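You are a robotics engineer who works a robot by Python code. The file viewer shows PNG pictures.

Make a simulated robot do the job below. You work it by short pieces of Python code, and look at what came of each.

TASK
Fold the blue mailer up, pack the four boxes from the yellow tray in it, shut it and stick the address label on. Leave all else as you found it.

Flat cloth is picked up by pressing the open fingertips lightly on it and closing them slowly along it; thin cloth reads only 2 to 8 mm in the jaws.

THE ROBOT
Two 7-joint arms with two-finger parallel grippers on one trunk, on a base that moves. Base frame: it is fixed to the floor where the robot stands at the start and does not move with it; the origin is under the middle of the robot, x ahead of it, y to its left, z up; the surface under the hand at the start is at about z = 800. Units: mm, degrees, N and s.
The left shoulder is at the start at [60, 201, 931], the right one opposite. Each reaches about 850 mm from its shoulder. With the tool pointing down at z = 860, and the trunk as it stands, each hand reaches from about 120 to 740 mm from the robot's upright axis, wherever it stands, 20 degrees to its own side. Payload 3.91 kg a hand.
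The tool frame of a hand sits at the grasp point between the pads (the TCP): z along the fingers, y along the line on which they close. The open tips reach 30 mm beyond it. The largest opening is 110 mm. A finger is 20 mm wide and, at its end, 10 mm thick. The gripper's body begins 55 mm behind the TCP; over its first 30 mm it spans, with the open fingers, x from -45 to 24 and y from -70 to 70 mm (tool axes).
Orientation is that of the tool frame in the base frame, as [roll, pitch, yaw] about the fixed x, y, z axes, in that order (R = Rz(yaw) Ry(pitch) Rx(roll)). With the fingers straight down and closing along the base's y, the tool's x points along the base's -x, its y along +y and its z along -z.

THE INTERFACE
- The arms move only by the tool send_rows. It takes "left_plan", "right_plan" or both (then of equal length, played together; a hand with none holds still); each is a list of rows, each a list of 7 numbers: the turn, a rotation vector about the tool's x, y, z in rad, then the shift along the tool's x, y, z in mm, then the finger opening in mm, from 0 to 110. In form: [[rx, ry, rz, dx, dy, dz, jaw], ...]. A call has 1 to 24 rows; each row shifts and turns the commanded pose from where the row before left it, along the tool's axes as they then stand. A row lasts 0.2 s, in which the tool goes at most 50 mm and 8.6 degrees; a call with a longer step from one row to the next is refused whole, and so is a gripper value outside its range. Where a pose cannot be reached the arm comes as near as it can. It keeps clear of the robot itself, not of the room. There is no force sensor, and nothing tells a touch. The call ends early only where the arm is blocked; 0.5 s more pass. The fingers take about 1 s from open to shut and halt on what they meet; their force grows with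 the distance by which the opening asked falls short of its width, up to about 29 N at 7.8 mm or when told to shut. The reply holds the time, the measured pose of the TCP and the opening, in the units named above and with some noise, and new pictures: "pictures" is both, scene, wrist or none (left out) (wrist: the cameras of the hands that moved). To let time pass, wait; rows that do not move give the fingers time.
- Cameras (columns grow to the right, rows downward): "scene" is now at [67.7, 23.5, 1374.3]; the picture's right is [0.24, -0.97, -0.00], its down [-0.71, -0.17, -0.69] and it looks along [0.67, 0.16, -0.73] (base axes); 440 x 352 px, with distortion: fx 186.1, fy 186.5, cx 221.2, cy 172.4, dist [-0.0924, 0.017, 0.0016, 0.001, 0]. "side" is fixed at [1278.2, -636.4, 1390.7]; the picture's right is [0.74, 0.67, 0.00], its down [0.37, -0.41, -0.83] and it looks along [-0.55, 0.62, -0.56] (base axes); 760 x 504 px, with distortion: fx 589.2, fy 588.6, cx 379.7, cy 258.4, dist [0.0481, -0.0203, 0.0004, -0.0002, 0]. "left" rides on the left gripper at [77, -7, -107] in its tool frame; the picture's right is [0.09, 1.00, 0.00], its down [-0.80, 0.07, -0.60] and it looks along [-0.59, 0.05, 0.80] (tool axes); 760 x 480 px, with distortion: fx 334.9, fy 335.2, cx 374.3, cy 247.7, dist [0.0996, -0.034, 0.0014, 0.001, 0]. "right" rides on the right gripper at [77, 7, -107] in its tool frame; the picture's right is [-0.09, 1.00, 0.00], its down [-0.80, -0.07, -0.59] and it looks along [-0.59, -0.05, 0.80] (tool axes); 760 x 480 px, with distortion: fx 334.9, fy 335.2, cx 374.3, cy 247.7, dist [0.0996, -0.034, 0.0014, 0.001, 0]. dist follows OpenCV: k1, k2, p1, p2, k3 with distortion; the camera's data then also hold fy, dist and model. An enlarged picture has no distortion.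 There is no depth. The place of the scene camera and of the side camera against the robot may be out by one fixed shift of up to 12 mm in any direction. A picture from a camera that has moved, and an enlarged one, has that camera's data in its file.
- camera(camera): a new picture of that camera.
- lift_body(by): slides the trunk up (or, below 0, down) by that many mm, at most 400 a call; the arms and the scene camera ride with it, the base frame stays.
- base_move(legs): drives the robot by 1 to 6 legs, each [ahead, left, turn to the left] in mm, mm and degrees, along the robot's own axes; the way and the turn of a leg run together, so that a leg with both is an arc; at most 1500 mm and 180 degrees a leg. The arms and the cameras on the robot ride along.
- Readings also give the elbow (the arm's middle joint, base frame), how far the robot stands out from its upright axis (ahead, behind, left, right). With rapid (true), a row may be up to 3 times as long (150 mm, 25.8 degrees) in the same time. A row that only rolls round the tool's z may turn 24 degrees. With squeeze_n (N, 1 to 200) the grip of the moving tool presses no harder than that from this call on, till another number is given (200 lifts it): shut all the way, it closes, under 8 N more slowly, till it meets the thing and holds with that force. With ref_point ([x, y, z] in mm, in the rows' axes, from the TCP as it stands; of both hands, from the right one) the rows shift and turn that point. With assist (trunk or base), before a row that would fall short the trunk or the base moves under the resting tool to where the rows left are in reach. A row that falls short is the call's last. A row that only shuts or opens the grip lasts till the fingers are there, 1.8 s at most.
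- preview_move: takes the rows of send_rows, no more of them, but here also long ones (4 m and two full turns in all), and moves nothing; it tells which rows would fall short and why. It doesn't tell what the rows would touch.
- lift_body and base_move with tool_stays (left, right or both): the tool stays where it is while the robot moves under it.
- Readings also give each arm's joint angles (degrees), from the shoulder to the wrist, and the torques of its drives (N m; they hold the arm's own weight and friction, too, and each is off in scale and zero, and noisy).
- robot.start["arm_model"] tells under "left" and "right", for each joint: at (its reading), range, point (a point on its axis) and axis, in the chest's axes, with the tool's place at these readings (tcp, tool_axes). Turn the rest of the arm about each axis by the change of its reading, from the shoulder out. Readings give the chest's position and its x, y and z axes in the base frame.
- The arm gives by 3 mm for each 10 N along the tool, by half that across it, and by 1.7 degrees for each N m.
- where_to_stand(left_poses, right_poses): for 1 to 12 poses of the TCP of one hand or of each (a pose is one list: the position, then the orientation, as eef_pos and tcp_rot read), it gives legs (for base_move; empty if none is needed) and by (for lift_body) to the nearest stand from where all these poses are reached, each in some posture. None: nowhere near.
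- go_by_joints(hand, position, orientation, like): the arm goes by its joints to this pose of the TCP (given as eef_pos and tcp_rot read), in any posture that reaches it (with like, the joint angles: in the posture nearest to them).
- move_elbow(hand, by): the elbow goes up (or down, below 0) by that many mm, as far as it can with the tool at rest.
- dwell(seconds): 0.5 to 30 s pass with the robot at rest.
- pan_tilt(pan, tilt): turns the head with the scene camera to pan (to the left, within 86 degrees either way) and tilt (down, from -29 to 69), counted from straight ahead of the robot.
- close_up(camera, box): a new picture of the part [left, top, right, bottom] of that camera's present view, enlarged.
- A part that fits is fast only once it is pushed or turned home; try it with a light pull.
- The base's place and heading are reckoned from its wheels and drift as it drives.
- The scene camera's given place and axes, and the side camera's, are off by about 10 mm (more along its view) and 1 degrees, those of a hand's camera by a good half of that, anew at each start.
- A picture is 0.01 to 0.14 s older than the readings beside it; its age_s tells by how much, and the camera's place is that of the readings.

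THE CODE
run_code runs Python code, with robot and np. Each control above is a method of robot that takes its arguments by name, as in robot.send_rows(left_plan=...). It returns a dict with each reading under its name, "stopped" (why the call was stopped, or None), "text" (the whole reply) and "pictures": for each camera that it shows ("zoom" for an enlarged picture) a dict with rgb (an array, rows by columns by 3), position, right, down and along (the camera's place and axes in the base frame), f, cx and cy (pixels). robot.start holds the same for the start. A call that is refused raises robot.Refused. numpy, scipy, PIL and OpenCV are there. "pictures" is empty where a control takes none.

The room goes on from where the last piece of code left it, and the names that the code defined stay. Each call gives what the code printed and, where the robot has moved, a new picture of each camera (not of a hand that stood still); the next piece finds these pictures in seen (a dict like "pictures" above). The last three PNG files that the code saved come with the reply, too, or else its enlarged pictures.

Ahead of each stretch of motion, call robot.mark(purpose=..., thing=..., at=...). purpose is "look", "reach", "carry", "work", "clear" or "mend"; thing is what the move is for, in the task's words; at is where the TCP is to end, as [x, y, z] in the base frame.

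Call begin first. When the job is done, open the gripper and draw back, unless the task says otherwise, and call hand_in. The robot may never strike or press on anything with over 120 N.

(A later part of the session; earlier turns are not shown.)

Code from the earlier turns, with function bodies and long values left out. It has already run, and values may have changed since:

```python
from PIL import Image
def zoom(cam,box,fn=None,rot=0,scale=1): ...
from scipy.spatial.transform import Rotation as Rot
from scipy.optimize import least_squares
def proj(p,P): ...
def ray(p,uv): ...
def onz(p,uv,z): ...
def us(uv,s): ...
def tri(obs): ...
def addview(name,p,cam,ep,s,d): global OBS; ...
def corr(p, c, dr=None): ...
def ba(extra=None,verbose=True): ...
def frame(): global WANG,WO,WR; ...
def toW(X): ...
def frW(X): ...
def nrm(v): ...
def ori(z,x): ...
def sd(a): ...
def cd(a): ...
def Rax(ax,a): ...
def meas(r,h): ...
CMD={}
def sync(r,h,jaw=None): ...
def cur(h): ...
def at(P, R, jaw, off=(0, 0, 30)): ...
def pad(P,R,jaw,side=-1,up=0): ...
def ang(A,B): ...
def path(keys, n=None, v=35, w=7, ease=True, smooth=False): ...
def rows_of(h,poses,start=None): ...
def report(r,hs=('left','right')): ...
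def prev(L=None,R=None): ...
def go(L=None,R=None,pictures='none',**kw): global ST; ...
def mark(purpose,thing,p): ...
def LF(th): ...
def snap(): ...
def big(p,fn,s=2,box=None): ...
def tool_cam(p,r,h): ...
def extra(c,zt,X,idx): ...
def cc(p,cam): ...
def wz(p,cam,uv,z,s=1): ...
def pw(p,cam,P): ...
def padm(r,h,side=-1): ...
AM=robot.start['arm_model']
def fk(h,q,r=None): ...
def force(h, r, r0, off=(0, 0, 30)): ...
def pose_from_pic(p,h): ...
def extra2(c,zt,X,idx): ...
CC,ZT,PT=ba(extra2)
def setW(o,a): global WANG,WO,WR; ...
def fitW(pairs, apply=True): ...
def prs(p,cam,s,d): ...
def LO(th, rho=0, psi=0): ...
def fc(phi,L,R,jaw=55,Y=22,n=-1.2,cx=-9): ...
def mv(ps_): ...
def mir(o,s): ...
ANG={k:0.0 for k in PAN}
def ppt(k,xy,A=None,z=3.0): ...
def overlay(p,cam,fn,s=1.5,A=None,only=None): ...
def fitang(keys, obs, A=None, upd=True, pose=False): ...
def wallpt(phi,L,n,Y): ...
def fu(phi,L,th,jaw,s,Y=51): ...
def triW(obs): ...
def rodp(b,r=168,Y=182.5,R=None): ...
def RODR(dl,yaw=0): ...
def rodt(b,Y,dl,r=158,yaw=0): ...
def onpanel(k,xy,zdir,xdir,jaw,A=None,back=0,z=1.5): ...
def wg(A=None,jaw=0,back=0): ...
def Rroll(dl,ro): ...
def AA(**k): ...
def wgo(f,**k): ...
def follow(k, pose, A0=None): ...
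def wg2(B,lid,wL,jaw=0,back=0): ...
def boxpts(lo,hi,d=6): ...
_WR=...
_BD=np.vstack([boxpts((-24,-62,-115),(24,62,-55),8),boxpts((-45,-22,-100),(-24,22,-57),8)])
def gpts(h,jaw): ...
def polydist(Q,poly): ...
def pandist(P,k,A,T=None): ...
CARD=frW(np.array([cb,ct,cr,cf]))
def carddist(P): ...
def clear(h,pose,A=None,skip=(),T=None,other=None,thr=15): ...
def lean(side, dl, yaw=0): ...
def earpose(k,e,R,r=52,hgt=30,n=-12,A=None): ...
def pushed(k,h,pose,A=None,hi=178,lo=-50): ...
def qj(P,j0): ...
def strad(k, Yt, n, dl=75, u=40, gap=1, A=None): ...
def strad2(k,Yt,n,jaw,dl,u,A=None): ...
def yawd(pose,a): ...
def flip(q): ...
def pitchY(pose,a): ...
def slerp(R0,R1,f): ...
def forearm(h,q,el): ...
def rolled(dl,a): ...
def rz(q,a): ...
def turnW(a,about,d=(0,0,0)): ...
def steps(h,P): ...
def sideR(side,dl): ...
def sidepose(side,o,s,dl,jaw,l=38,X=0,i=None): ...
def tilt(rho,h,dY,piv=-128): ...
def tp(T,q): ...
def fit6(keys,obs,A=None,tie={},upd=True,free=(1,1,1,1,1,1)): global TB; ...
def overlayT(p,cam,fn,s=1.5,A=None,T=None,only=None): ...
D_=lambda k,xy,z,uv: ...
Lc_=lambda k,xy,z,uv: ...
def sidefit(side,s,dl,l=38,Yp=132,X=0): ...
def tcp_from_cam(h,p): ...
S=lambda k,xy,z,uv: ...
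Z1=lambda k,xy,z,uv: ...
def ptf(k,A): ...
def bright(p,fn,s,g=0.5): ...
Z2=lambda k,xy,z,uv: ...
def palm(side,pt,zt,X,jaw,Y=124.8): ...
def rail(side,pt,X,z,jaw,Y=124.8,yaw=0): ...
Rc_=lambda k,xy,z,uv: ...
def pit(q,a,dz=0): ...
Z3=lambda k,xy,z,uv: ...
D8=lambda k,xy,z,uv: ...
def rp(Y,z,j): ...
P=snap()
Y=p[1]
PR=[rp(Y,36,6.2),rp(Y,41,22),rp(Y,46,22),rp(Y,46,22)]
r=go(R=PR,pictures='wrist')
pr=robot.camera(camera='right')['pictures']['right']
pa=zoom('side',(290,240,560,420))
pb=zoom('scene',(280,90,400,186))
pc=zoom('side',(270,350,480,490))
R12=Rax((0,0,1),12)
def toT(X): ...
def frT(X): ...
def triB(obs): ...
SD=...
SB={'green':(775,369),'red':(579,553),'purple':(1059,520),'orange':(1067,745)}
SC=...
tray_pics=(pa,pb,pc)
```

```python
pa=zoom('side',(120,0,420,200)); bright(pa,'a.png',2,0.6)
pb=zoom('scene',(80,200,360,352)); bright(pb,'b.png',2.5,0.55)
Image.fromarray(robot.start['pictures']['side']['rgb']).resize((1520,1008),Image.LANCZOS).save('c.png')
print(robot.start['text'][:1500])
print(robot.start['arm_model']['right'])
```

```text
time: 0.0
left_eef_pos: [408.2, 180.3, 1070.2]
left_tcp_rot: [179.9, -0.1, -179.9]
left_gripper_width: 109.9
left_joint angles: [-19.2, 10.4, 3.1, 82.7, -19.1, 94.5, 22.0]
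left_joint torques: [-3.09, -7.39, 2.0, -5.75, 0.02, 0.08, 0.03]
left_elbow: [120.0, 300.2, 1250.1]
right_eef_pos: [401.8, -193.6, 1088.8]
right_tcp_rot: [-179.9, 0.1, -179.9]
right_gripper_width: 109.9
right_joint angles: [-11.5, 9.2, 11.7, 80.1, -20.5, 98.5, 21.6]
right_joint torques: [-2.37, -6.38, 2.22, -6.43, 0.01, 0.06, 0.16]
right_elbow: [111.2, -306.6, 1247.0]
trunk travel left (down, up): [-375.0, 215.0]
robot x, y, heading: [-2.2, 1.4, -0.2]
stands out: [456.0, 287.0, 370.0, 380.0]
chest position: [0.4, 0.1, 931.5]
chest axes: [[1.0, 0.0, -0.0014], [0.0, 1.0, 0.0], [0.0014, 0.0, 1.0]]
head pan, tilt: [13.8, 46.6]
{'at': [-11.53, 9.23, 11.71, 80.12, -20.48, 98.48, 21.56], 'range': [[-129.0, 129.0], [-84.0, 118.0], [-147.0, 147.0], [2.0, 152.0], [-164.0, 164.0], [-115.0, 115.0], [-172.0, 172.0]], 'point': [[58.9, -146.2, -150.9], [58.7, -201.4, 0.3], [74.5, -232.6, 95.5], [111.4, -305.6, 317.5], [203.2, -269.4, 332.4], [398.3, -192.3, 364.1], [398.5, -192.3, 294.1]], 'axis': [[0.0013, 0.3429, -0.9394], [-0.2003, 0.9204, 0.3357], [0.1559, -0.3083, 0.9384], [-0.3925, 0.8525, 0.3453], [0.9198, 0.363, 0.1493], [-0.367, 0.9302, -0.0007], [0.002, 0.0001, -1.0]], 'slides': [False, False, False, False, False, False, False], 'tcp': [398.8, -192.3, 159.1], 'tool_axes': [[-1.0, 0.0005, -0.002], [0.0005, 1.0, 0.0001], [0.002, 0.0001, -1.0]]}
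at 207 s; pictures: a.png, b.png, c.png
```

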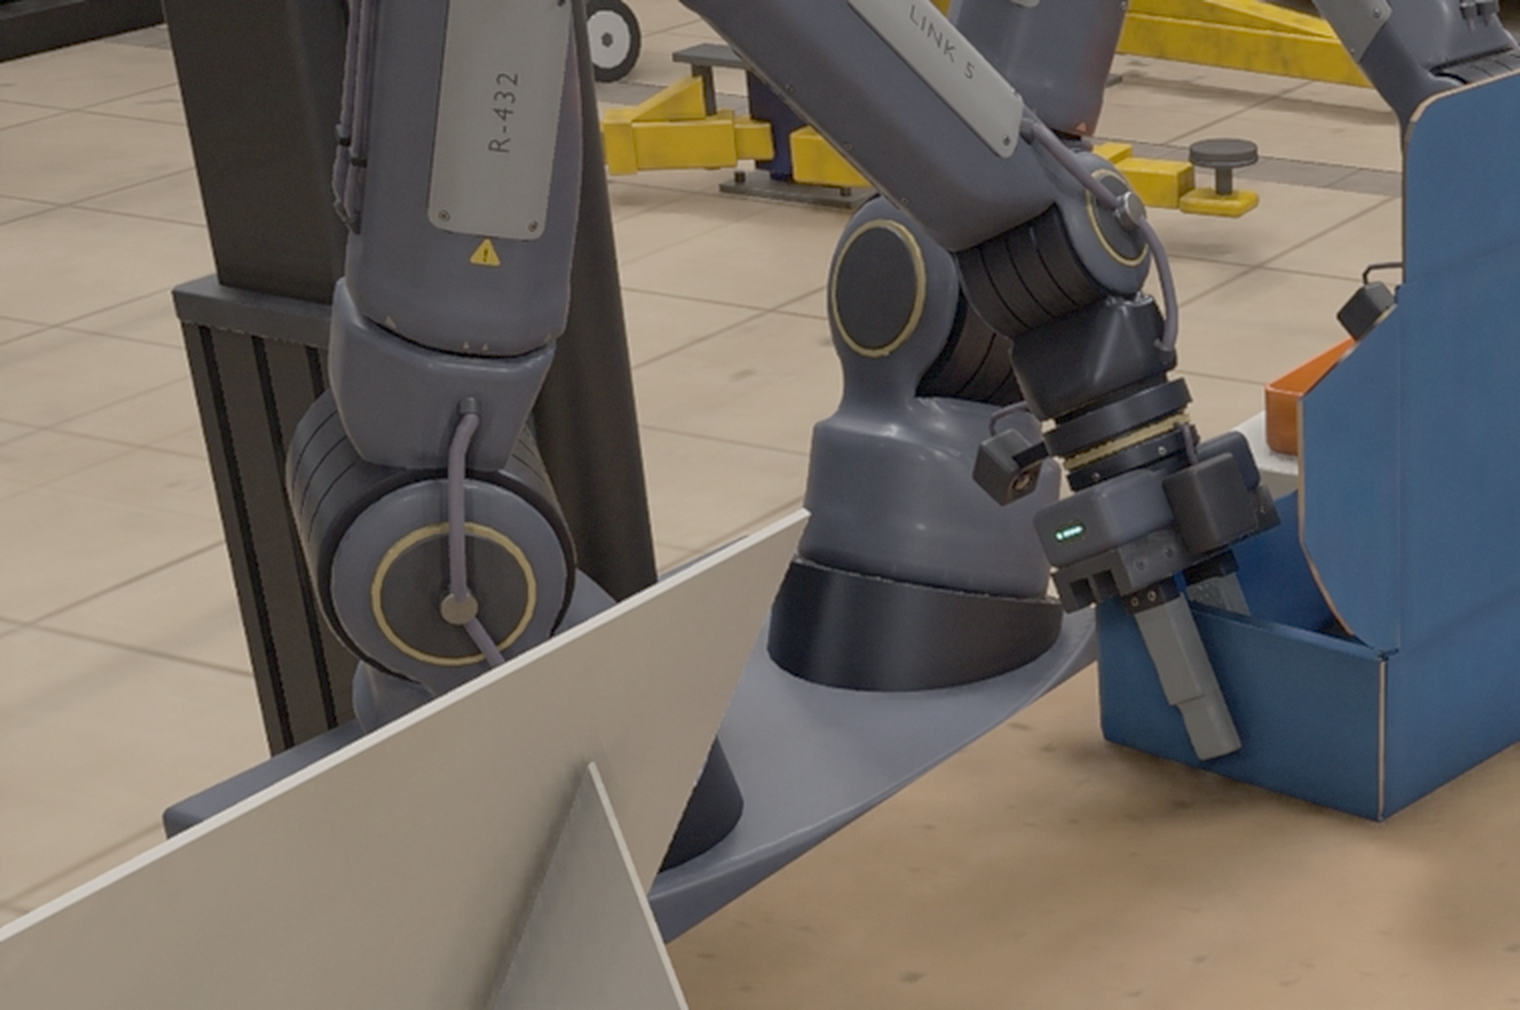

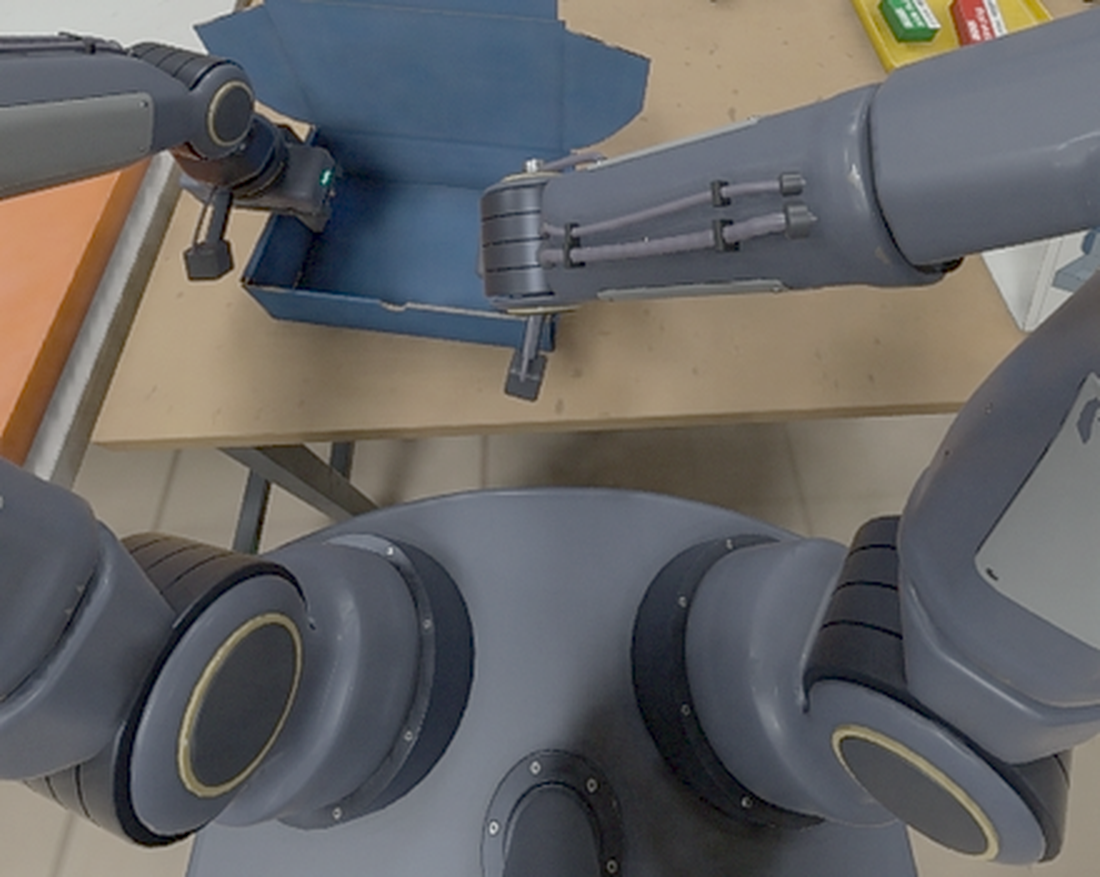

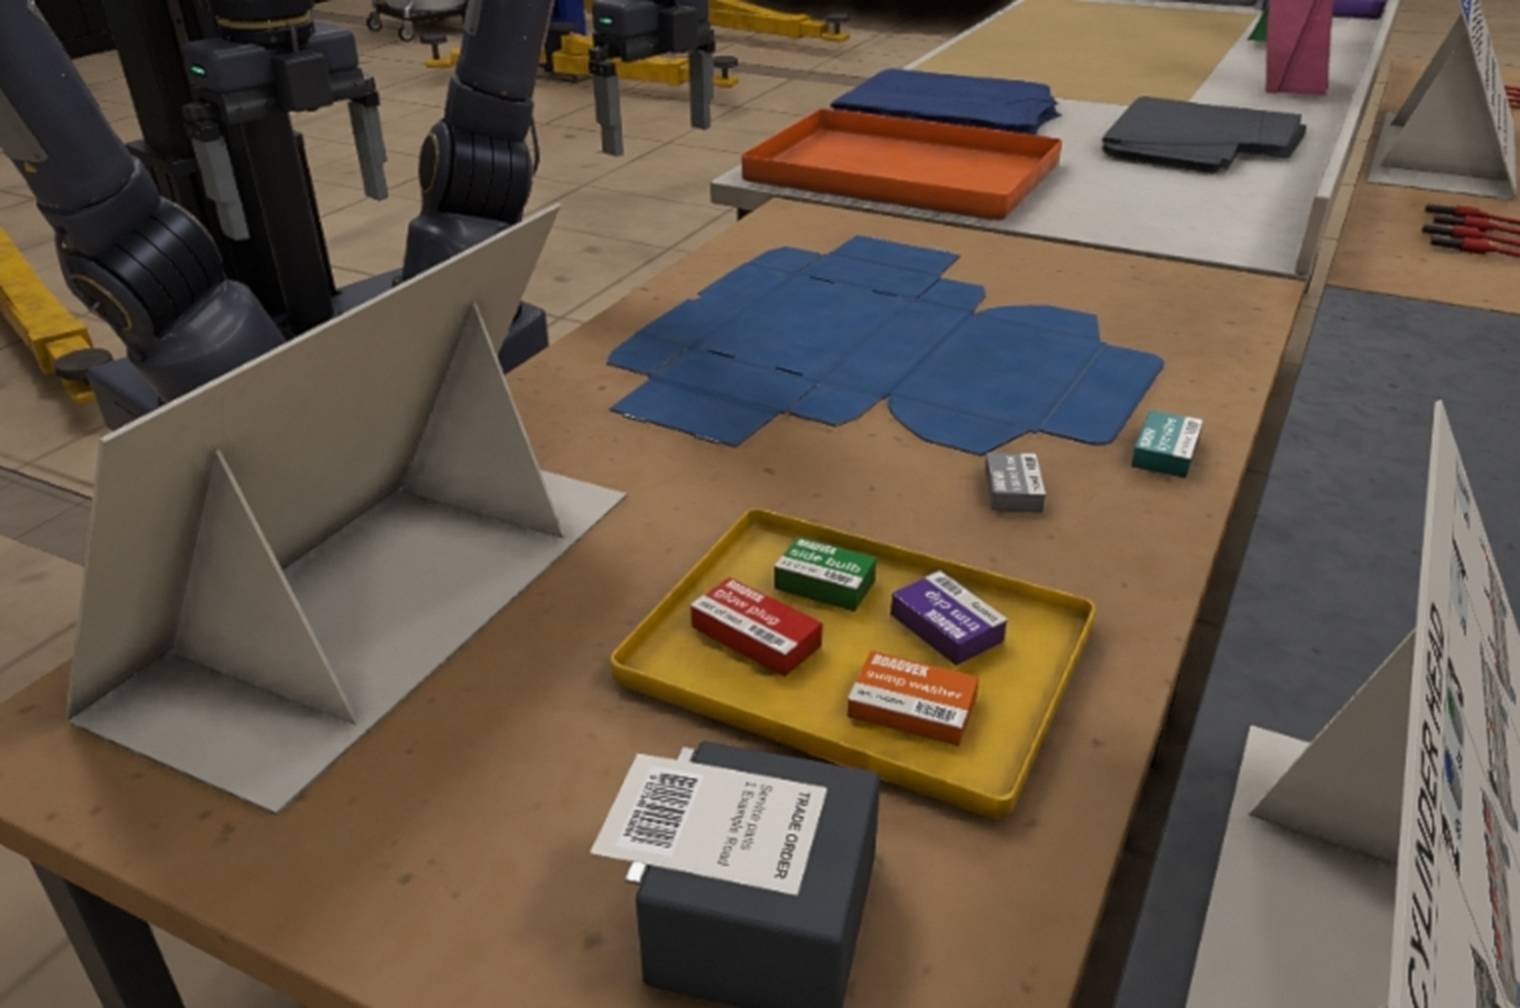

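```python
pa,pb,pc=tray_pics
BX={}
def cub(x):
    cx,cy,yaw,l,w,zt=x; Q=Rax((0,0,1),yaw)
    return np.array([[cx,cy,zt]])+np.array([[-l/2,w/2,0],[l/2,w/2,0],[l/2,-w/2,0],[-l/2,-w/2,0]])@Q.T
x0={'green':(772,-204,3,70,45,27),'red':(757,-290,-8,90,45,26),'purple':(878,-207,-26,75,50,25),'orange':(890,-300,8,78,53,22)}
for k in SD:
    def f(x):
        C=cub(x[:6]); B=C[2]-[0,0,x[6]]
        e=[(proj(cc(pa,'side'),frT(C))-us(SD[k],2)).ravel(),(proj(cc(pa,'side'),frT([B]))-us(SB[k],2)).ravel()]
        for c,b in zip(C,SC[k]):
            if b: e.append((proj(cc(pb,'scene'),frT([c]))-us(b,2.5)).ravel())
        return np.concatenate(e)
    s=least_squares(f,list(x0[k])+[25]); BX[k]=s.x; print(k,s.x,np.abs(s.fun).max())
def eul(R): return [round(float(a),1) for a in Rot.from_matrix(R).as_euler('xyz',degrees=True)]
def poseT(p,R): return [round(float(a),1) for a in frT(p)]+eul(R12@R)
def gpose(k,pt=0,dz=0):
    cx,cy,yaw,l,w,zt,h=BX[k]
    R=Rax((0,0,1),yaw)@Rax((0,1,0),-pt)@ori((0,0,-1),(-1,0,0))
    return at((cx,cy,8+dz),R,80)
for pt in (0,15,30):
    ps=[poseT(*gpose(k,pt)[:2]) for k in BX]
    print(pt,robot.where_to_stand(right_poses=ps)['text'])
```

```text
green [ 772.  -203.7    4.6   69.4   44.6   27.3   22.7] 1.266471966849025
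red [ 756.2 -287.5   -9.5   91.1   44.8   26.3   21.7] 0.6444355458505697
purple [ 877.5 -206.9  -25.4   74.3   49.3   25.3   20. ] 0.870773363044151
orange [ 890.3 -300.2    8.4   78.9   54.4   21.7   16.1] 1.4900630579875553
0 legs: [[150.0, -225.0, 0.0], [0.0, 0.0, 30.0]]
by: 200.0
15 legs: [[150.0, -225.0, 0.0], [0.0, 0.0, 30.0]]
by: 200.0
30 legs: [[150.0, -225.0, 0.0], [0.0, 0.0, 15.0]]
by: -100.0
at 207 s; pictures: scene, side
```

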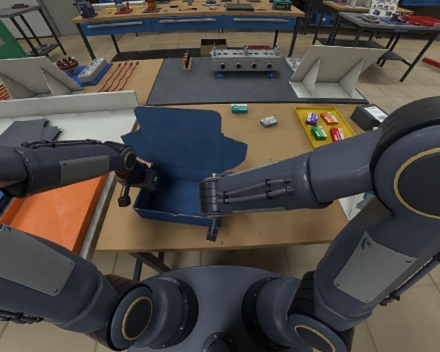

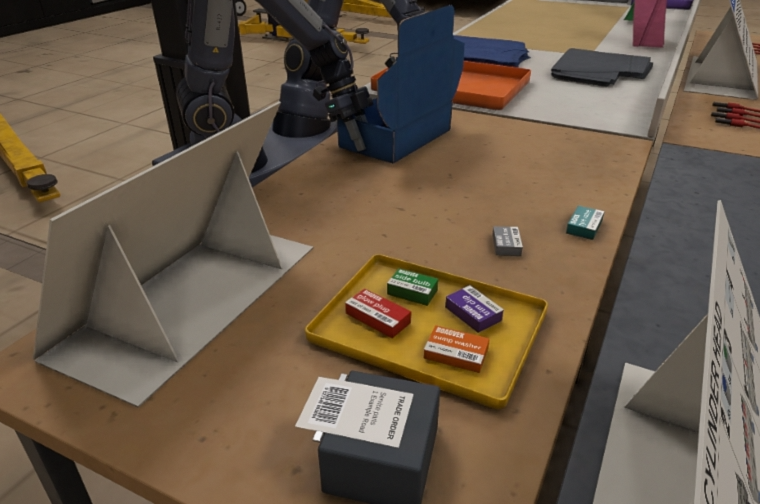

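```python
print(_BD.min(0),_BD.max(0),_WR.min(0),_WR.max(0))
ps=P['side']; 
def sT(uv,z,p=ps,cam='side',s=2): return toT(onz(cc(p,cam),us(uv,s),799.9+z))
print('grey',sT([(986,453),(1037,453),(1046,497),(990,497)],17))
print('teal',sT([(1153,412),(1208,420),(1190,459),(1134,450)],22))
print('tray',sT([(748,508),(1097,600),(1012,800),(610,660)],22))
print('table',sT([(778,198),(1302,280),(1075,1005),(0,820),(385,1005),(505,375)],0))
print('card base',sT([(627,493),(277,811),(70,720),(560,535),(357,722),(405,488)],1))
print('scene edge',sT([(240,627),(1000,603)],0,P['scene'],'scene',2.5))
```

```text
[ -45.  -62. -115.] [ 24.  62. -55.] [ -52.   -52.  -255.2] [  52.   52. -122.]
grey [[816.6  36.6  17. ]
 [857.7  59.6  17. ]
 [889.2  -9.7  17. ]
 [846.7 -33.6  17. ]]
teal [[932.1 181.2  22. ]
 [981.7 190.3  22. ]
 [983.8 107.8  22. ]
 [935.6  99.5  22. ]]
tray [[ 674.6 -159.1   22. ]
 [ 971.2 -139.9   22. ]
 [ 983.6 -365.6   22. ]
 [ 688.5 -380.    22. ]]
table [[ 274.6  618.9    0. ]
 [ 997.6  655.2    0. ]
 [1057.3 -467.9    0. ]
 [ 427.6 -671.2    0. ]
 [ 733.2 -650.7    0. ]
 [ 298.3  -31.5    0. ]]
card base [[ 550.  -163.6    1. ]
 [ 574.2 -583.4    1. ]
 [ 383.8 -593.8    1. ]
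 [ 538.7 -247.3    1. ]
 [ 558.  -499.9    1. ]
 [ 368.8 -255.6    1. ]]
scene edge [[ 264.4  615.     0. ]
 [ 288.3 -331.     0. ]]
at 207 s; pictures: none, as the robot has not moved
```

```python
def fkc(h,q):
    m=AM[h]
    pts=np.array(m['point'],float); ax=np.array(m['axis'],float); tcp=np.array(m['tcp'],float); R=np.array(m['tool_axes'],float).T
    for i in range(7):
        Q=Rax(ax[i],q[i]-m['at'][i]); o=pts[i].copy()
        pts[i+1:]=(pts[i+1:]-o)@Q.T+o; ax[i+1:]=ax[i+1:]@Q.T; tcp=Q@(tcp-o)+o; R=Q@R
    return pts,ax,tcp,R
def ikc(h,p,R,q0,qn=None,it=60):
    q=np.array(q0,float); rg=np.array(AM[h]['range']); qn=np.array(AM[h]['at']) if qn is None else qn
    for n in range(it):
        pts,ax,t,Q=fkc(h,q)
        e=np.r_[(p-t)/200,Rot.from_matrix(R@Q.T).as_rotvec()]
        J=np.array([np.r_[np.cross(ax[i],t-pts[i])/200,ax[i]] for i in range(7)]).T
        Ji=J.T@np.linalg.inv(J@J.T+1e-3*np.eye(6))
        u=(q-rg.mean(1))/(np.diff(rg,axis=1)[:,0]/2)
        g=-0.03*np.radians(q-qn)*np.array([1,0,1,0,.3,0,.1])-0.3*u**7
        dq=Ji@e+(np.eye(7)-np.linalg.pinv(J)@J)@g*(n<it-5)
        dq*=min(1,0.2/np.abs(dq).max()); q=np.clip(q+np.degrees(dq),rg[:,0],rg[:,1])
    pts,ax,t,Q=fkc(h,q)
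    return q,np.linalg.norm(p-t),ang(R,Q),pts
CT=toT(CARD)
def cardT(P):
    return carddist(toW(frT(P)))
def trial(h,poses,stand,q0=None,it=25,names=None):
    # poses in T; stand=(x,y,heading,chest z above the table)
    C=Rax((0,0,1),stand[2]); c=np.array([stand[0],stand[1],stand[3]],float); q=np.array(AM[h]['at'] if q0 is None else q0,float)
    for i,(p,R,j) in enumerate(poses):
        q,e,a,pts=ikc(h,C.T@(p-c),C.T@R,q,it=80 if i==0 else it); Pt=pts@C.T+c
        arm=np.vstack([np.linspace(Pt[1],Pt[3],15),np.linspace(Pt[3],Pt[5],15),np.linspace(Pt[5],p-60*R[:,2],8)])
        print(h[0],names[i] if names else i,'q',np.round(q).astype(int),'err %.0f %.0f'%(e,a),'elbow',np.round(Pt[3]).astype(int),'wrist',np.round(Pt[5]).astype(int),'card %.0f'%(cardT(arm).min()-55))
    return q
def WT(pose,M): Q=Rax((0,0,1),M[2]); return (Q@pose[0]+[M[0],M[1],0],Q@pose[1],pose[2])
A0=dict(ANG); A0.update(F=87,B=88,lid=0,tuck=0,wL=0,wR=0)
def A_(**k): B=dict(A0); B.update(k); return B
def wingp(side,beta,A,xy=(272,160),jaw=0,back=0):
    s=1 if side=='L' else -1
    return onpanel('w'+side,(xy[0],s*xy[1]),(-cd(beta),-s*sd(beta),0),(-sd(beta),s*cd(beta),0),jaw,A,back)
def tuckp(side,g,A,s_=42,Yt=95,jaw=0,back=0):
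    s=1 if side=='L' else -1
    return onpanel('tuck',(317.5+s_,s*Yt),(sd(g),-s*cd(g),0),(-cd(g),-s*sd(g),0),jaw,A,back)
stand=(200,90,0,331); M=(690,160,0)
for pt in (18,):
    trial('right',[gpose(k,pt) for k in BX],stand,names=list(BX),it=60)
Rp=Rax((0,1,0),-18)@ori((0,0,-1),(-1,0,0))
trial('right',[WT(at((5,y,8),Rp,60),M) for y in (-42,42)],stand)
seq=[(0,0),(30,0),(60,0),(93,0),(93,25),(93,50)]
for h,s in (('left','L'),('right','R')):
    q=trial(h,[WT(wingp(s,25,A_(**{'w'+s:f,'lid':l})),M) for f,l in seq],stand,names=seq)
seq=[(0,50),(30,50),(60,50),(98,50),(98,72)]
for g in (0,20):
    trial('left',[WT(tuckp('L',g,A_(tuck=t,lid=l)),M) for t,l in seq],stand,names=seq)
```

```text
r green q [ 13  55  -5  89 -32  15   7] err 0 0 elbow [ 530 -234  492] wrist [ 700 -210  231] card 80
r red q [ 18  53  -8  88 -28  15  10] err 0 0 elbow [ 515 -261  493] wrist [ 684 -275  231] card 66
r purple q [  5  70 -10  59 -27  34  36] err 0 0 elbow [ 574 -177  433] wrist [ 812 -176  231] card 84
r orange q [ 24  72   7  44 -22  43 -21] err 0 0 elbow [ 551 -271  387] wrist [ 818 -311  231] card 56
r 0 q [-33  69  -9  95 -60  21  85] err 0 0 elbow [522   8 506] wrist [622 118 231] card 169
r 1 q [-36  75  -1  82 -56  32  84] err 0 0 elbow [523  40 479] wrist [622 202 231] card 169
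l (0, 0) q [ 13  47   5  65   1  70 -99] err 0 0 elbow [500 422 528] wrist [787 419 404] card 470
l (30, 0) q [  9  36  -1  86   6  48 -75] err 0 0 elbow [455 413 578] wrist [716 400 406] card 470
l (60, 0) q [ -5  30 -12 100   1  30 -38] err 0 0 elbow [428 377 611] wrist [664 348 408] card 469
l (93, 0) q [-33  35 -34 105  -9  23  14] err 0 0 elbow [423 287 627] wrist [645 270 409] card 418
l (93, 25) q [-42  42 -44 133  -1 -31  12] err 0 0 elbow [427 237 620] wrist [517 270 323] card 385
l (93, 50) q [-26  74 -31 139  12 -94  18] err 0 0 elbow [549 188 470] wrist [437 270 191] card 343
r (0, 0) q [  5  51  16  70  -8  62 -80] err 0 0 elbow [ 519 -206  524] wrist [786 -99 404] card 146
r (30, 0) q [ -1  41   8  89  -8  40 -49] err 0 0 elbow [ 479 -195  574] wrist [716 -80 406] card 176
r (60, 0) q [-20  37  -7  99 -15  27  -6] err 0 0 elbow [ 451 -138  608] wrist [664 -28 408] card 187
r (93, 0) q [-43  44 -25  98 -23  30  44] err 0 0 elbow [431 -45 615] wrist [645  50 409] card 203
r (93, 25) q [-77  68 -59 124 -12 -16  62] err 0 0 elbow [326 133 555] wrist [517  50 323] card 165
r (93, 50) q [-75  89 -38 129  45 -57  35] err 0 0 elbow [343 193 451] wrist [437  50 190] card 165
l (0, 50) q [  77   89   80   96  -18   69 -141] err 0 0 elbow [335 603 226] wrist [625 490 212] card 470
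l (30, 50) q [  80  104   91   97  -35   76 -159] err 0 0 elbow [317 568 146] wrist [616 490 192] card 470
l (60, 50) q [  78  118  107   95  -53   89 -172] err 12 7 elbow [323 511  82] wrist [617 501 187] card 470
l (98, 50) q [  74  118  117   93  -63   94 -172] err 54 41 elbow [341 506  84] wrist [622 529 219] card 470
l (98, 72) q [  83  118  114   95  -67   92 -172] err 96 69 elbow [293 516  81] wrist [580 560 195] card 470
l (0, 50) q [  67   95   78   81   -9   89 -147] err 0 0 elbow [391 572 197] wrist [685 476 158] card 470
l (30, 50) q [  66  103   91   80  -28   96 -164] err 0 0 elbow [391 547 155] wrist [694 476 176] card 470
l (60, 50) q [  62  118  114   82  -54  108 -172] err 0 7 elbow [398 487  93] wrist [693 476 195] card 470
l (98, 50) q [  62  118  121   87  -69  108 -172] err 17 39 elbow [400 484  92] wrist [677 486 236] card 470
l (98, 72) q [  75  118  112   95  -75   99 -172] err 42 66 elbow [337 508  84] wrist [623 504 209] card 470
at 207 s; pictures: none, as the robot has not moved
```

```python
pL,RL,_=meas(r,'left'); pL=pL+[-0.3,-0.3,0]; RL=cur('left')[1]
pR,RR,_=cur('right'); pR=np.array([pR[0],-124.3,45.5])
tgt=toW(frT([614,245,0])); dyaw=12-WANG; print(tgt,dyaw)
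def mv(p,R,j,u,h):
    Q=Rax((0,0,1),dyaw*u); return (Q@p+tgt*u+[0,0,h],Q@R,float(j))
n=9; k=np.minimum(1,np.minimum((np.arange(n)+1)/3.,(n-np.arange(n))/3.)); U=np.cumsum(k)/k.sum()
PL=[(pL,RL,0.)]*3+[mv(pL,RL,0,0,5)]+[mv(pL,RL,0,u,10) for u in U]
PR=[(pR,RR,3.)]*3+[mv(pR,RR,3,0,5)]+[mv(pR,RR,3,u,10) for u in U]
print(steps('left',PL),steps('right',PR)); prev(PL,PR)
```

```text
[187.7 -93.1   0. ] 6.814193272297163
(np.float64(1.0), np.float64(28.1)) (np.float64(1.0), np.float64(31.9))
preview 13 every row is in reach
at 207 s; pictures: scene, side
```

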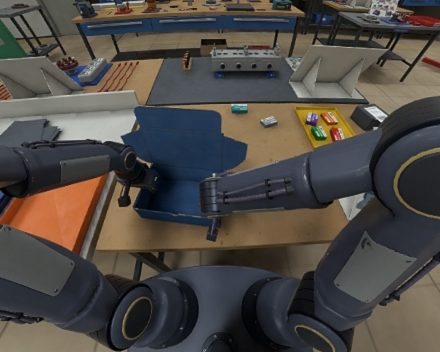

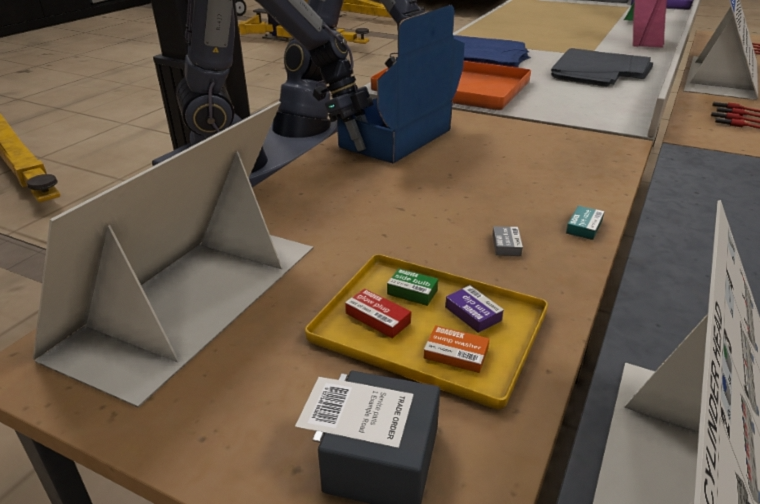

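```python
mark('carry','blue mailer: move it nearer the yellow tray',PR[-1][0])
r=go(PL,PR)
setW(frW(tgt),12.0); report(r)
```

```text
left tcp [182.5  33.8  53. ] err [-0.1  1.2  0.9] rot err [-0.1 -0.2  0.1] jaw 9.1 q [-18  39  -8  85 -22  50  24] tau [ -3.6 -13.8   0.2  -5.8  -0.7   0.    0. ]
right tcp [ 190.7 -218.1   55.5] err [ 1.3 -0.   0. ] rot err [ 0.  -0.1 -0. ] jaw 9.1 q [-17  31   0 102 -48  34  50] tau [ -3.2 -11.7   0.7  -5.6  -0.4   0.1   0.2]
t 210.7 chest z 931.6 stopped None
left tcp [  9.9 126.7  53. ] err [0.1 1.2 0.9] rot err [-0.1 -0.2  0.1] jaw 9.1 q [-18  39  -8  85 -22  50  24] tau [ -3.6 -13.8   0.2  -5.8  -0.7   0.    0. ]
right tcp [ -11.9 -124.5   55.5] err [ 1.3 -0.2  0. ] rot err [-0.  -0.1 -0. ] jaw 9.1 q [-17  31   0 102 -48  34  50] tau [ -3.2 -11.7   0.7  -5.6  -0.4   0.1   0.2]
t 210.7 chest z 931.6 stopped None
at 211 s; pictures: scene, right, left, side
```

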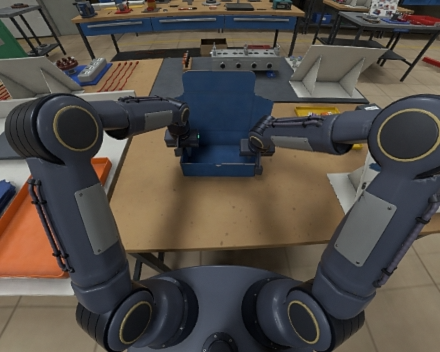

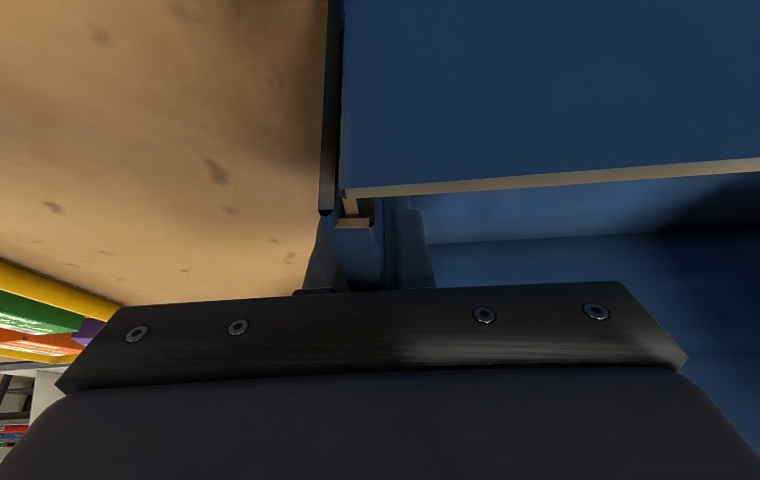

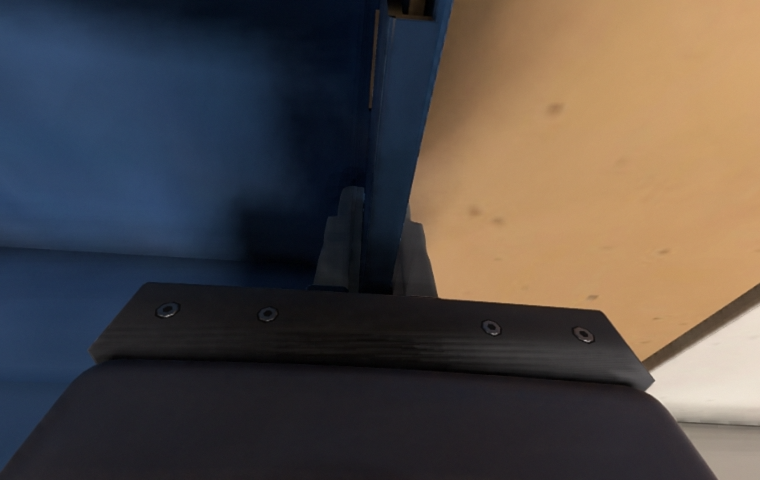

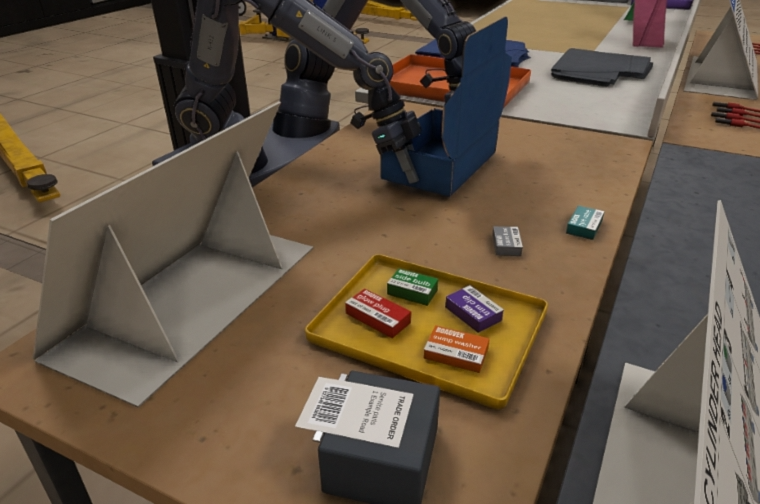

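```python
mark('carry','blue mailer: raise the trunk to lean in over the table',cur('right')[0])
r=robot.lift_body(by=195,tool_stays='both'); ST=r
print(r['text']); report(r)
pa=zoom('side',(120,0,420,200)); bright(pa,'a.png',2,0.6)
```

```text
time: 214.7
left_eef_pos: [532.9, 493.7, 852.7]
left_tcp_rot: [-179.9, 12.1, -168.5]
left_gripper_width: 9.1
left_joint angles: [-13.3, 60.0, -11.8, 88.2, -26.8, 25.1, 29.3]
left_joint torques: [-4.57, -17.26, -0.46, -4.32, -0.38, -0.06, -0.01]
left_elbow: [306.3, 511.0, 1303.9]
right_eef_pos: [564.0, 243.6, 855.4]
right_tcp_rot: [-180.0, 26.1, -168.0]
right_gripper_width: 9.1
right_joint angles: [-35.0, 65.0, -36.9, 103.5, -64.8, -6.3, 84.1]
right_joint torques: [-3.97, -13.37, -2.8, -1.96, -0.14, 0.47, -0.07]
right_elbow: [336.8, 230.7, 1319.3]
trunk travel left (down, up): [-571.0, 19.0]
robot x, y, heading: [11.6, 252.6, 12.0]
stands out: [594.0, 287.0, 288.0, 298.0]
chest position: [14.6, 248.9, 1123.1]
chest axes: [[0.978, 0.2084, -0.0026], [-0.2084, 0.978, -0.0002], [0.0025, 0.0008, 1.0]]
head pan, tilt: [0.0, 52.1]
left tcp [  9.9 127.1  52.8] err [0.1 1.6 0.7] rot err [-0.1 -0.2 -0. ] jaw 9.1 q [-13  60 -12  88 -27  25  29] tau [ -4.6 -17.3  -0.5  -4.3  -0.4  -0.1  -0. ]
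right tcp [ -11.7 -124.    55.5] err [1.5 0.3 0. ] rot err [-0.  -0.1 -0. ] jaw 9.1 q [-35  65 -37 104 -65  -6  84] tau [ -4.  -13.4  -2.8  -2.   -0.1   0.5  -0.1]
t 214.7 chest z 1123.1 stopped None
at 215 s; pictures: scene, side, a.png
```

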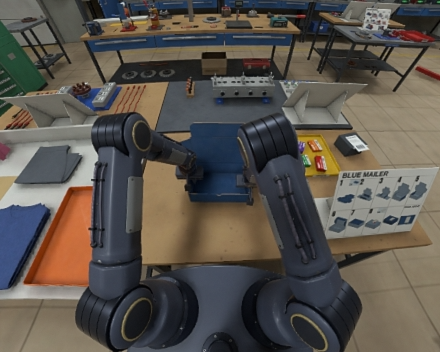

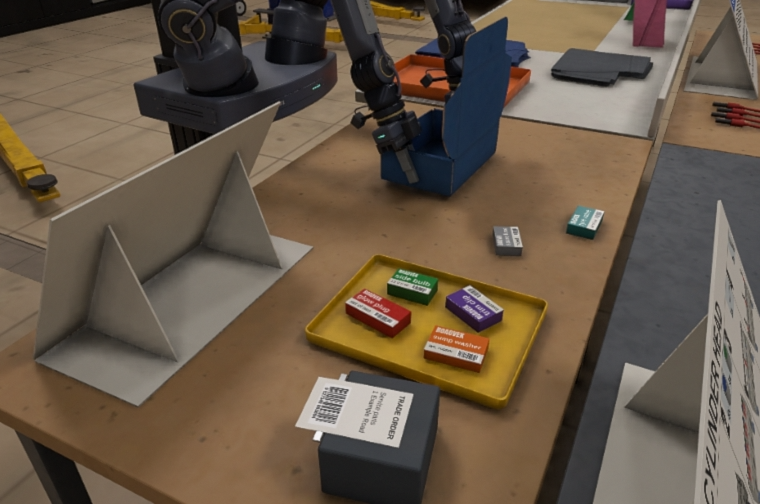

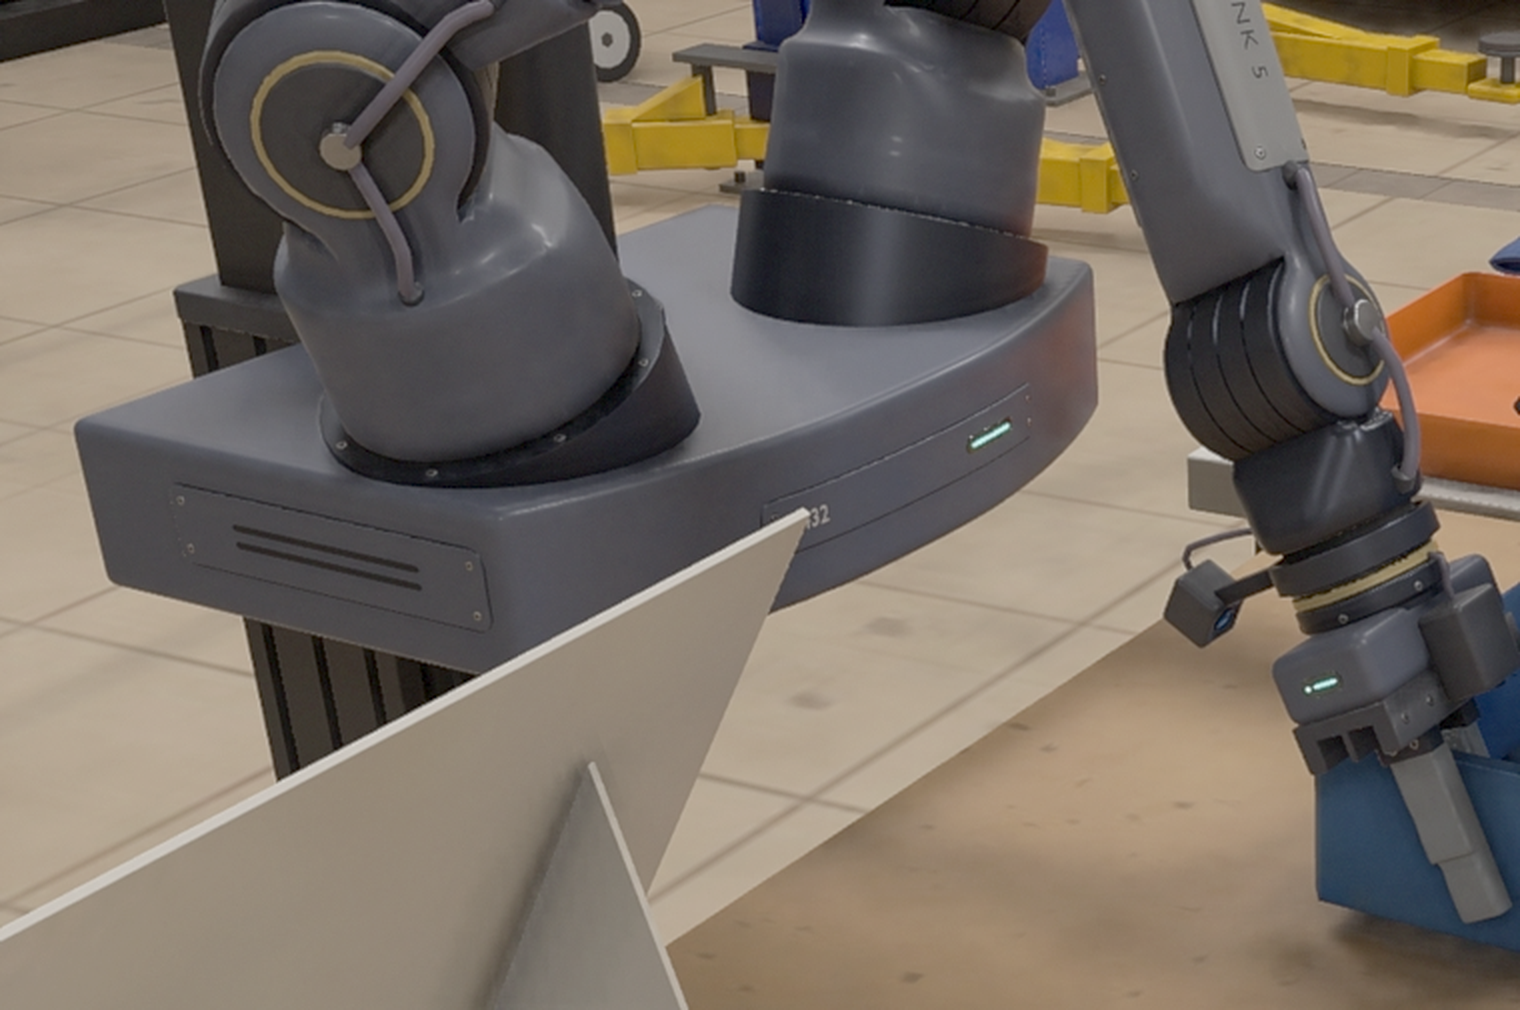

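```python
C=np.array(r['chest axes']).T; c=np.array(r['chest position'])
def f(x):
    xr,xf,w,zt,zb=x
    Pn=np.array([[xr,-w,zt],[xr,-w,zb],[xf,-w,zt],[xf,w,zt],[xf,w,zb]])@C.T+c
    return (proj(cc(pa,'side'),Pn)-us([(77,425),(110,585),(505,515),(1092,262),(1098,402)],2)).ravel()
s=least_squares(f,[-130,120,230,-180,-280]); print(s.x,s.fun,'underside above table',c[2]+s.x[4]-799.9)
pb=zoom('scene',(330,165,440,245)); big(pb,'a.png',3)
pb2=zoom('scene',(100,200,440,352)); bright(pb2,'b.png',2.5,0.55)
```

```text
[-124.5  131.4  227.6 -167.4 -242.1] [-0.6 -1.   1.2 -1.8 -1.7  0.2  0.8  1.4  0.6  1.7] underside above table 81.14439759133109
at 215 s; pictures: a.png, b.png
```

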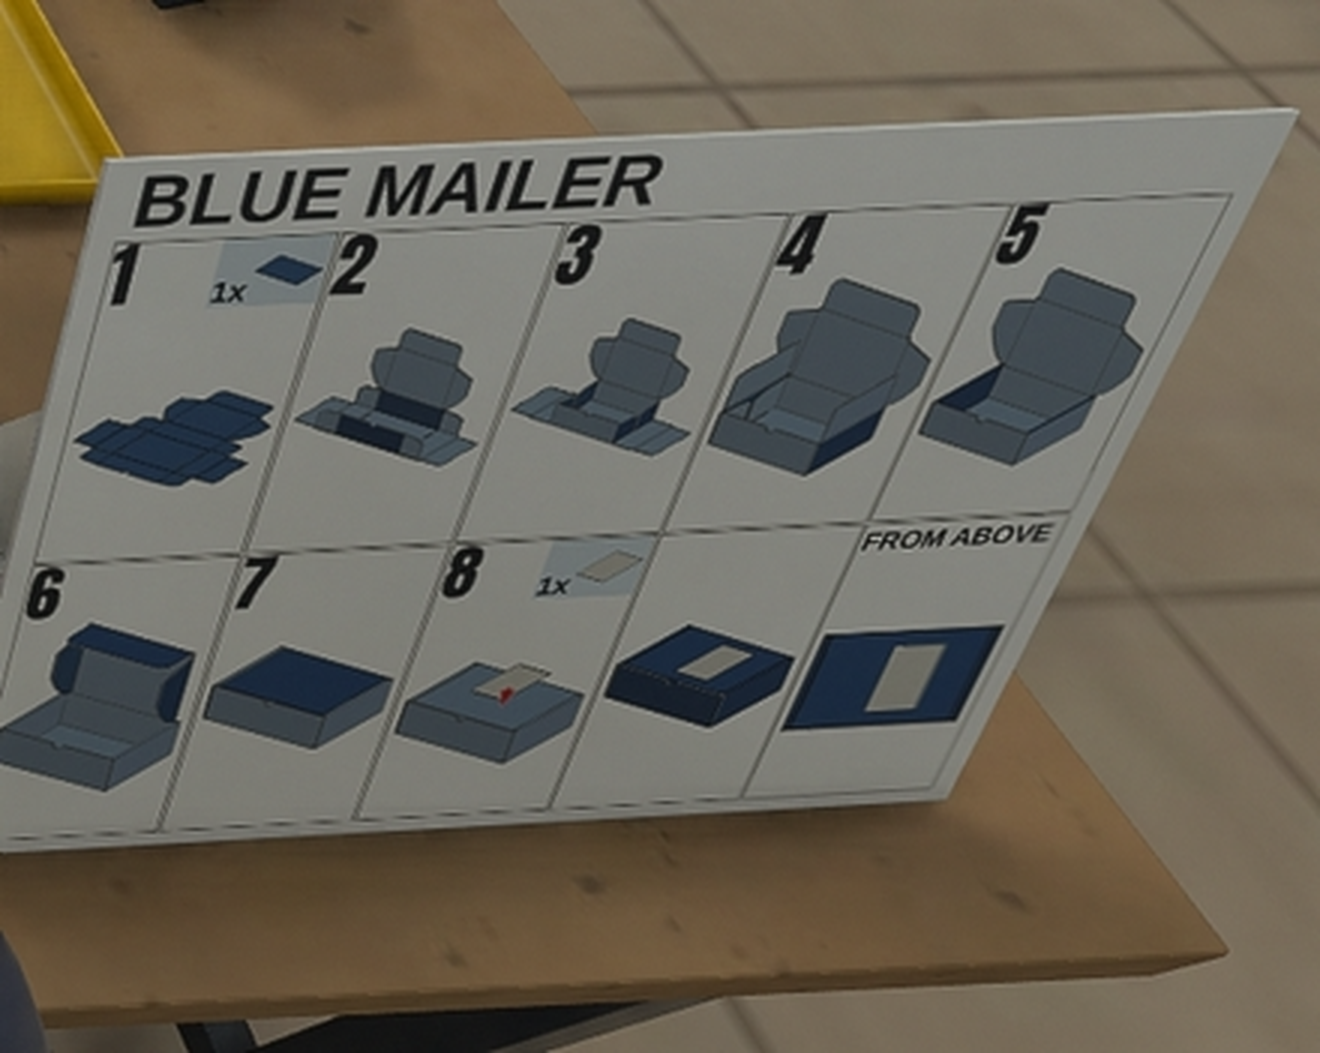

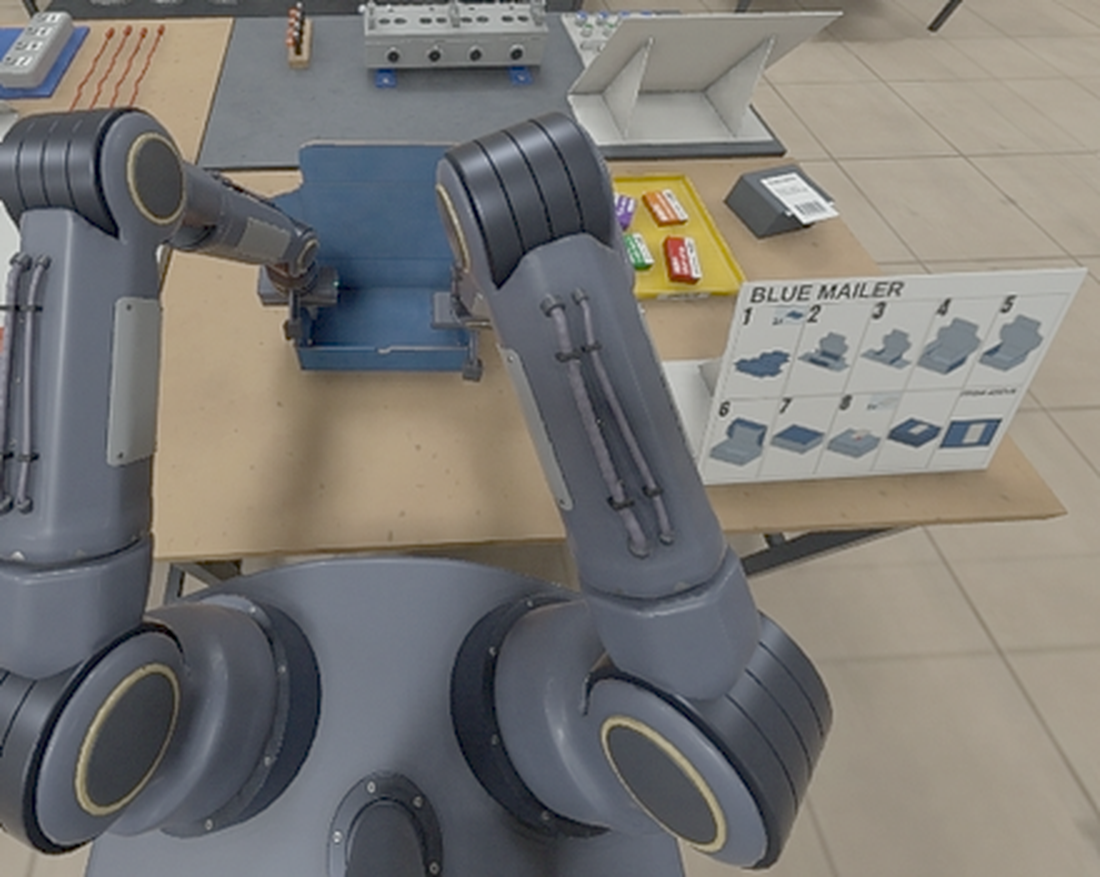

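```python
def basepose(r): return np.array(r['robot x, y, heading'],float)
def ride(r0,r1,moveW=True):
    a,b=basepose(r0),basepose(r1); Q=Rax((0,0,1),b[2]-a[2])
    f=lambda X: Q@(X-[a[0],a[1],0])+[b[0],b[1],0]
    for h in CMD:
        p_,R_,j_=CMD[h]; CMD[h]=(f(p_),Q@R_,j_)
    if moveW: setW(f(WO),WANG+b[2]-a[2])
robot.mark(purpose='carry',thing='blue mailer: step in to the yellow tray',at=[round(float(a),1) for a in frT([742,100,55])])
r0=r
r=robot.base_move(legs=[[111,-148,12]]); ST=r
print(r['text']); ride(r0,r); report(r); print(toT(WO),WANG, toT([*basepose(r)[:2],800]))
```

```text
time: 216.5
left_eef_pos: [619.2, 492.4, 851.6]
left_tcp_rot: [-179.9, 11.9, -156.5]
left_gripper_width: 9.1
left_joint angles: [-13.2, 59.9, -11.7, 88.2, -26.7, 25.1, 29.3]
left_joint torques: [-4.4, -16.85, -1.11, -3.98, -0.48, 0.04, 0.01]
left_elbow: [394.3, 465.2, 1303.9]
right_eef_pos: [700.1, 253.6, 854.4]
right_tcp_rot: [180.0, 26.2, -156.0]
right_gripper_width: 9.1
right_joint angles: [-34.8, 64.9, -36.7, 103.4, -65.0, -6.2, 84.0]
right_joint torques: [-3.55, -13.85, -3.12, -2.41, -0.2, 0.64, -0.07]
right_elbow: [477.3, 192.7, 1320.0]
trunk travel left (down, up): [-569.0, 21.0]
robot x, y, heading: [155.4, 143.0, 23.8]
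stands out: [594.0, 287.0, 287.0, 298.0]
chest position: [160.2, 146.2, 1125.5]
chest axes: [[0.9149, 0.4037, -0.0028], [-0.4037, 0.9149, -0.0001], [0.0025, 0.0012, 1.0]]
head pan, tilt: [0.0, 52.1]
left tcp [ 15.2 132.2  51.7] err [ 5.4  6.7 -0.4] rot err [-0.1  0.   0.2] jaw 9.1 q [-13  60 -12  88 -27  25  29] tau [ -4.4 -16.9  -1.1  -4.   -0.5   0.    0. ]
right tcp [  -7.1 -118.9   54.5] err [ 6.   5.4 -1. ] rot err [ 0.  -0.2  0.2] jaw 9.1 q [-35  65 -37 103 -65  -6  84] tau [ -3.5 -13.8  -3.1  -2.4  -0.2   0.6  -0.1]
t 216.5 chest z 1125.5 stopped None
[720.2 220.4   0. ] 23.799999999999997 [181.7 107.6   0.1]
at 217 s; pictures: scene, right, left, side
```

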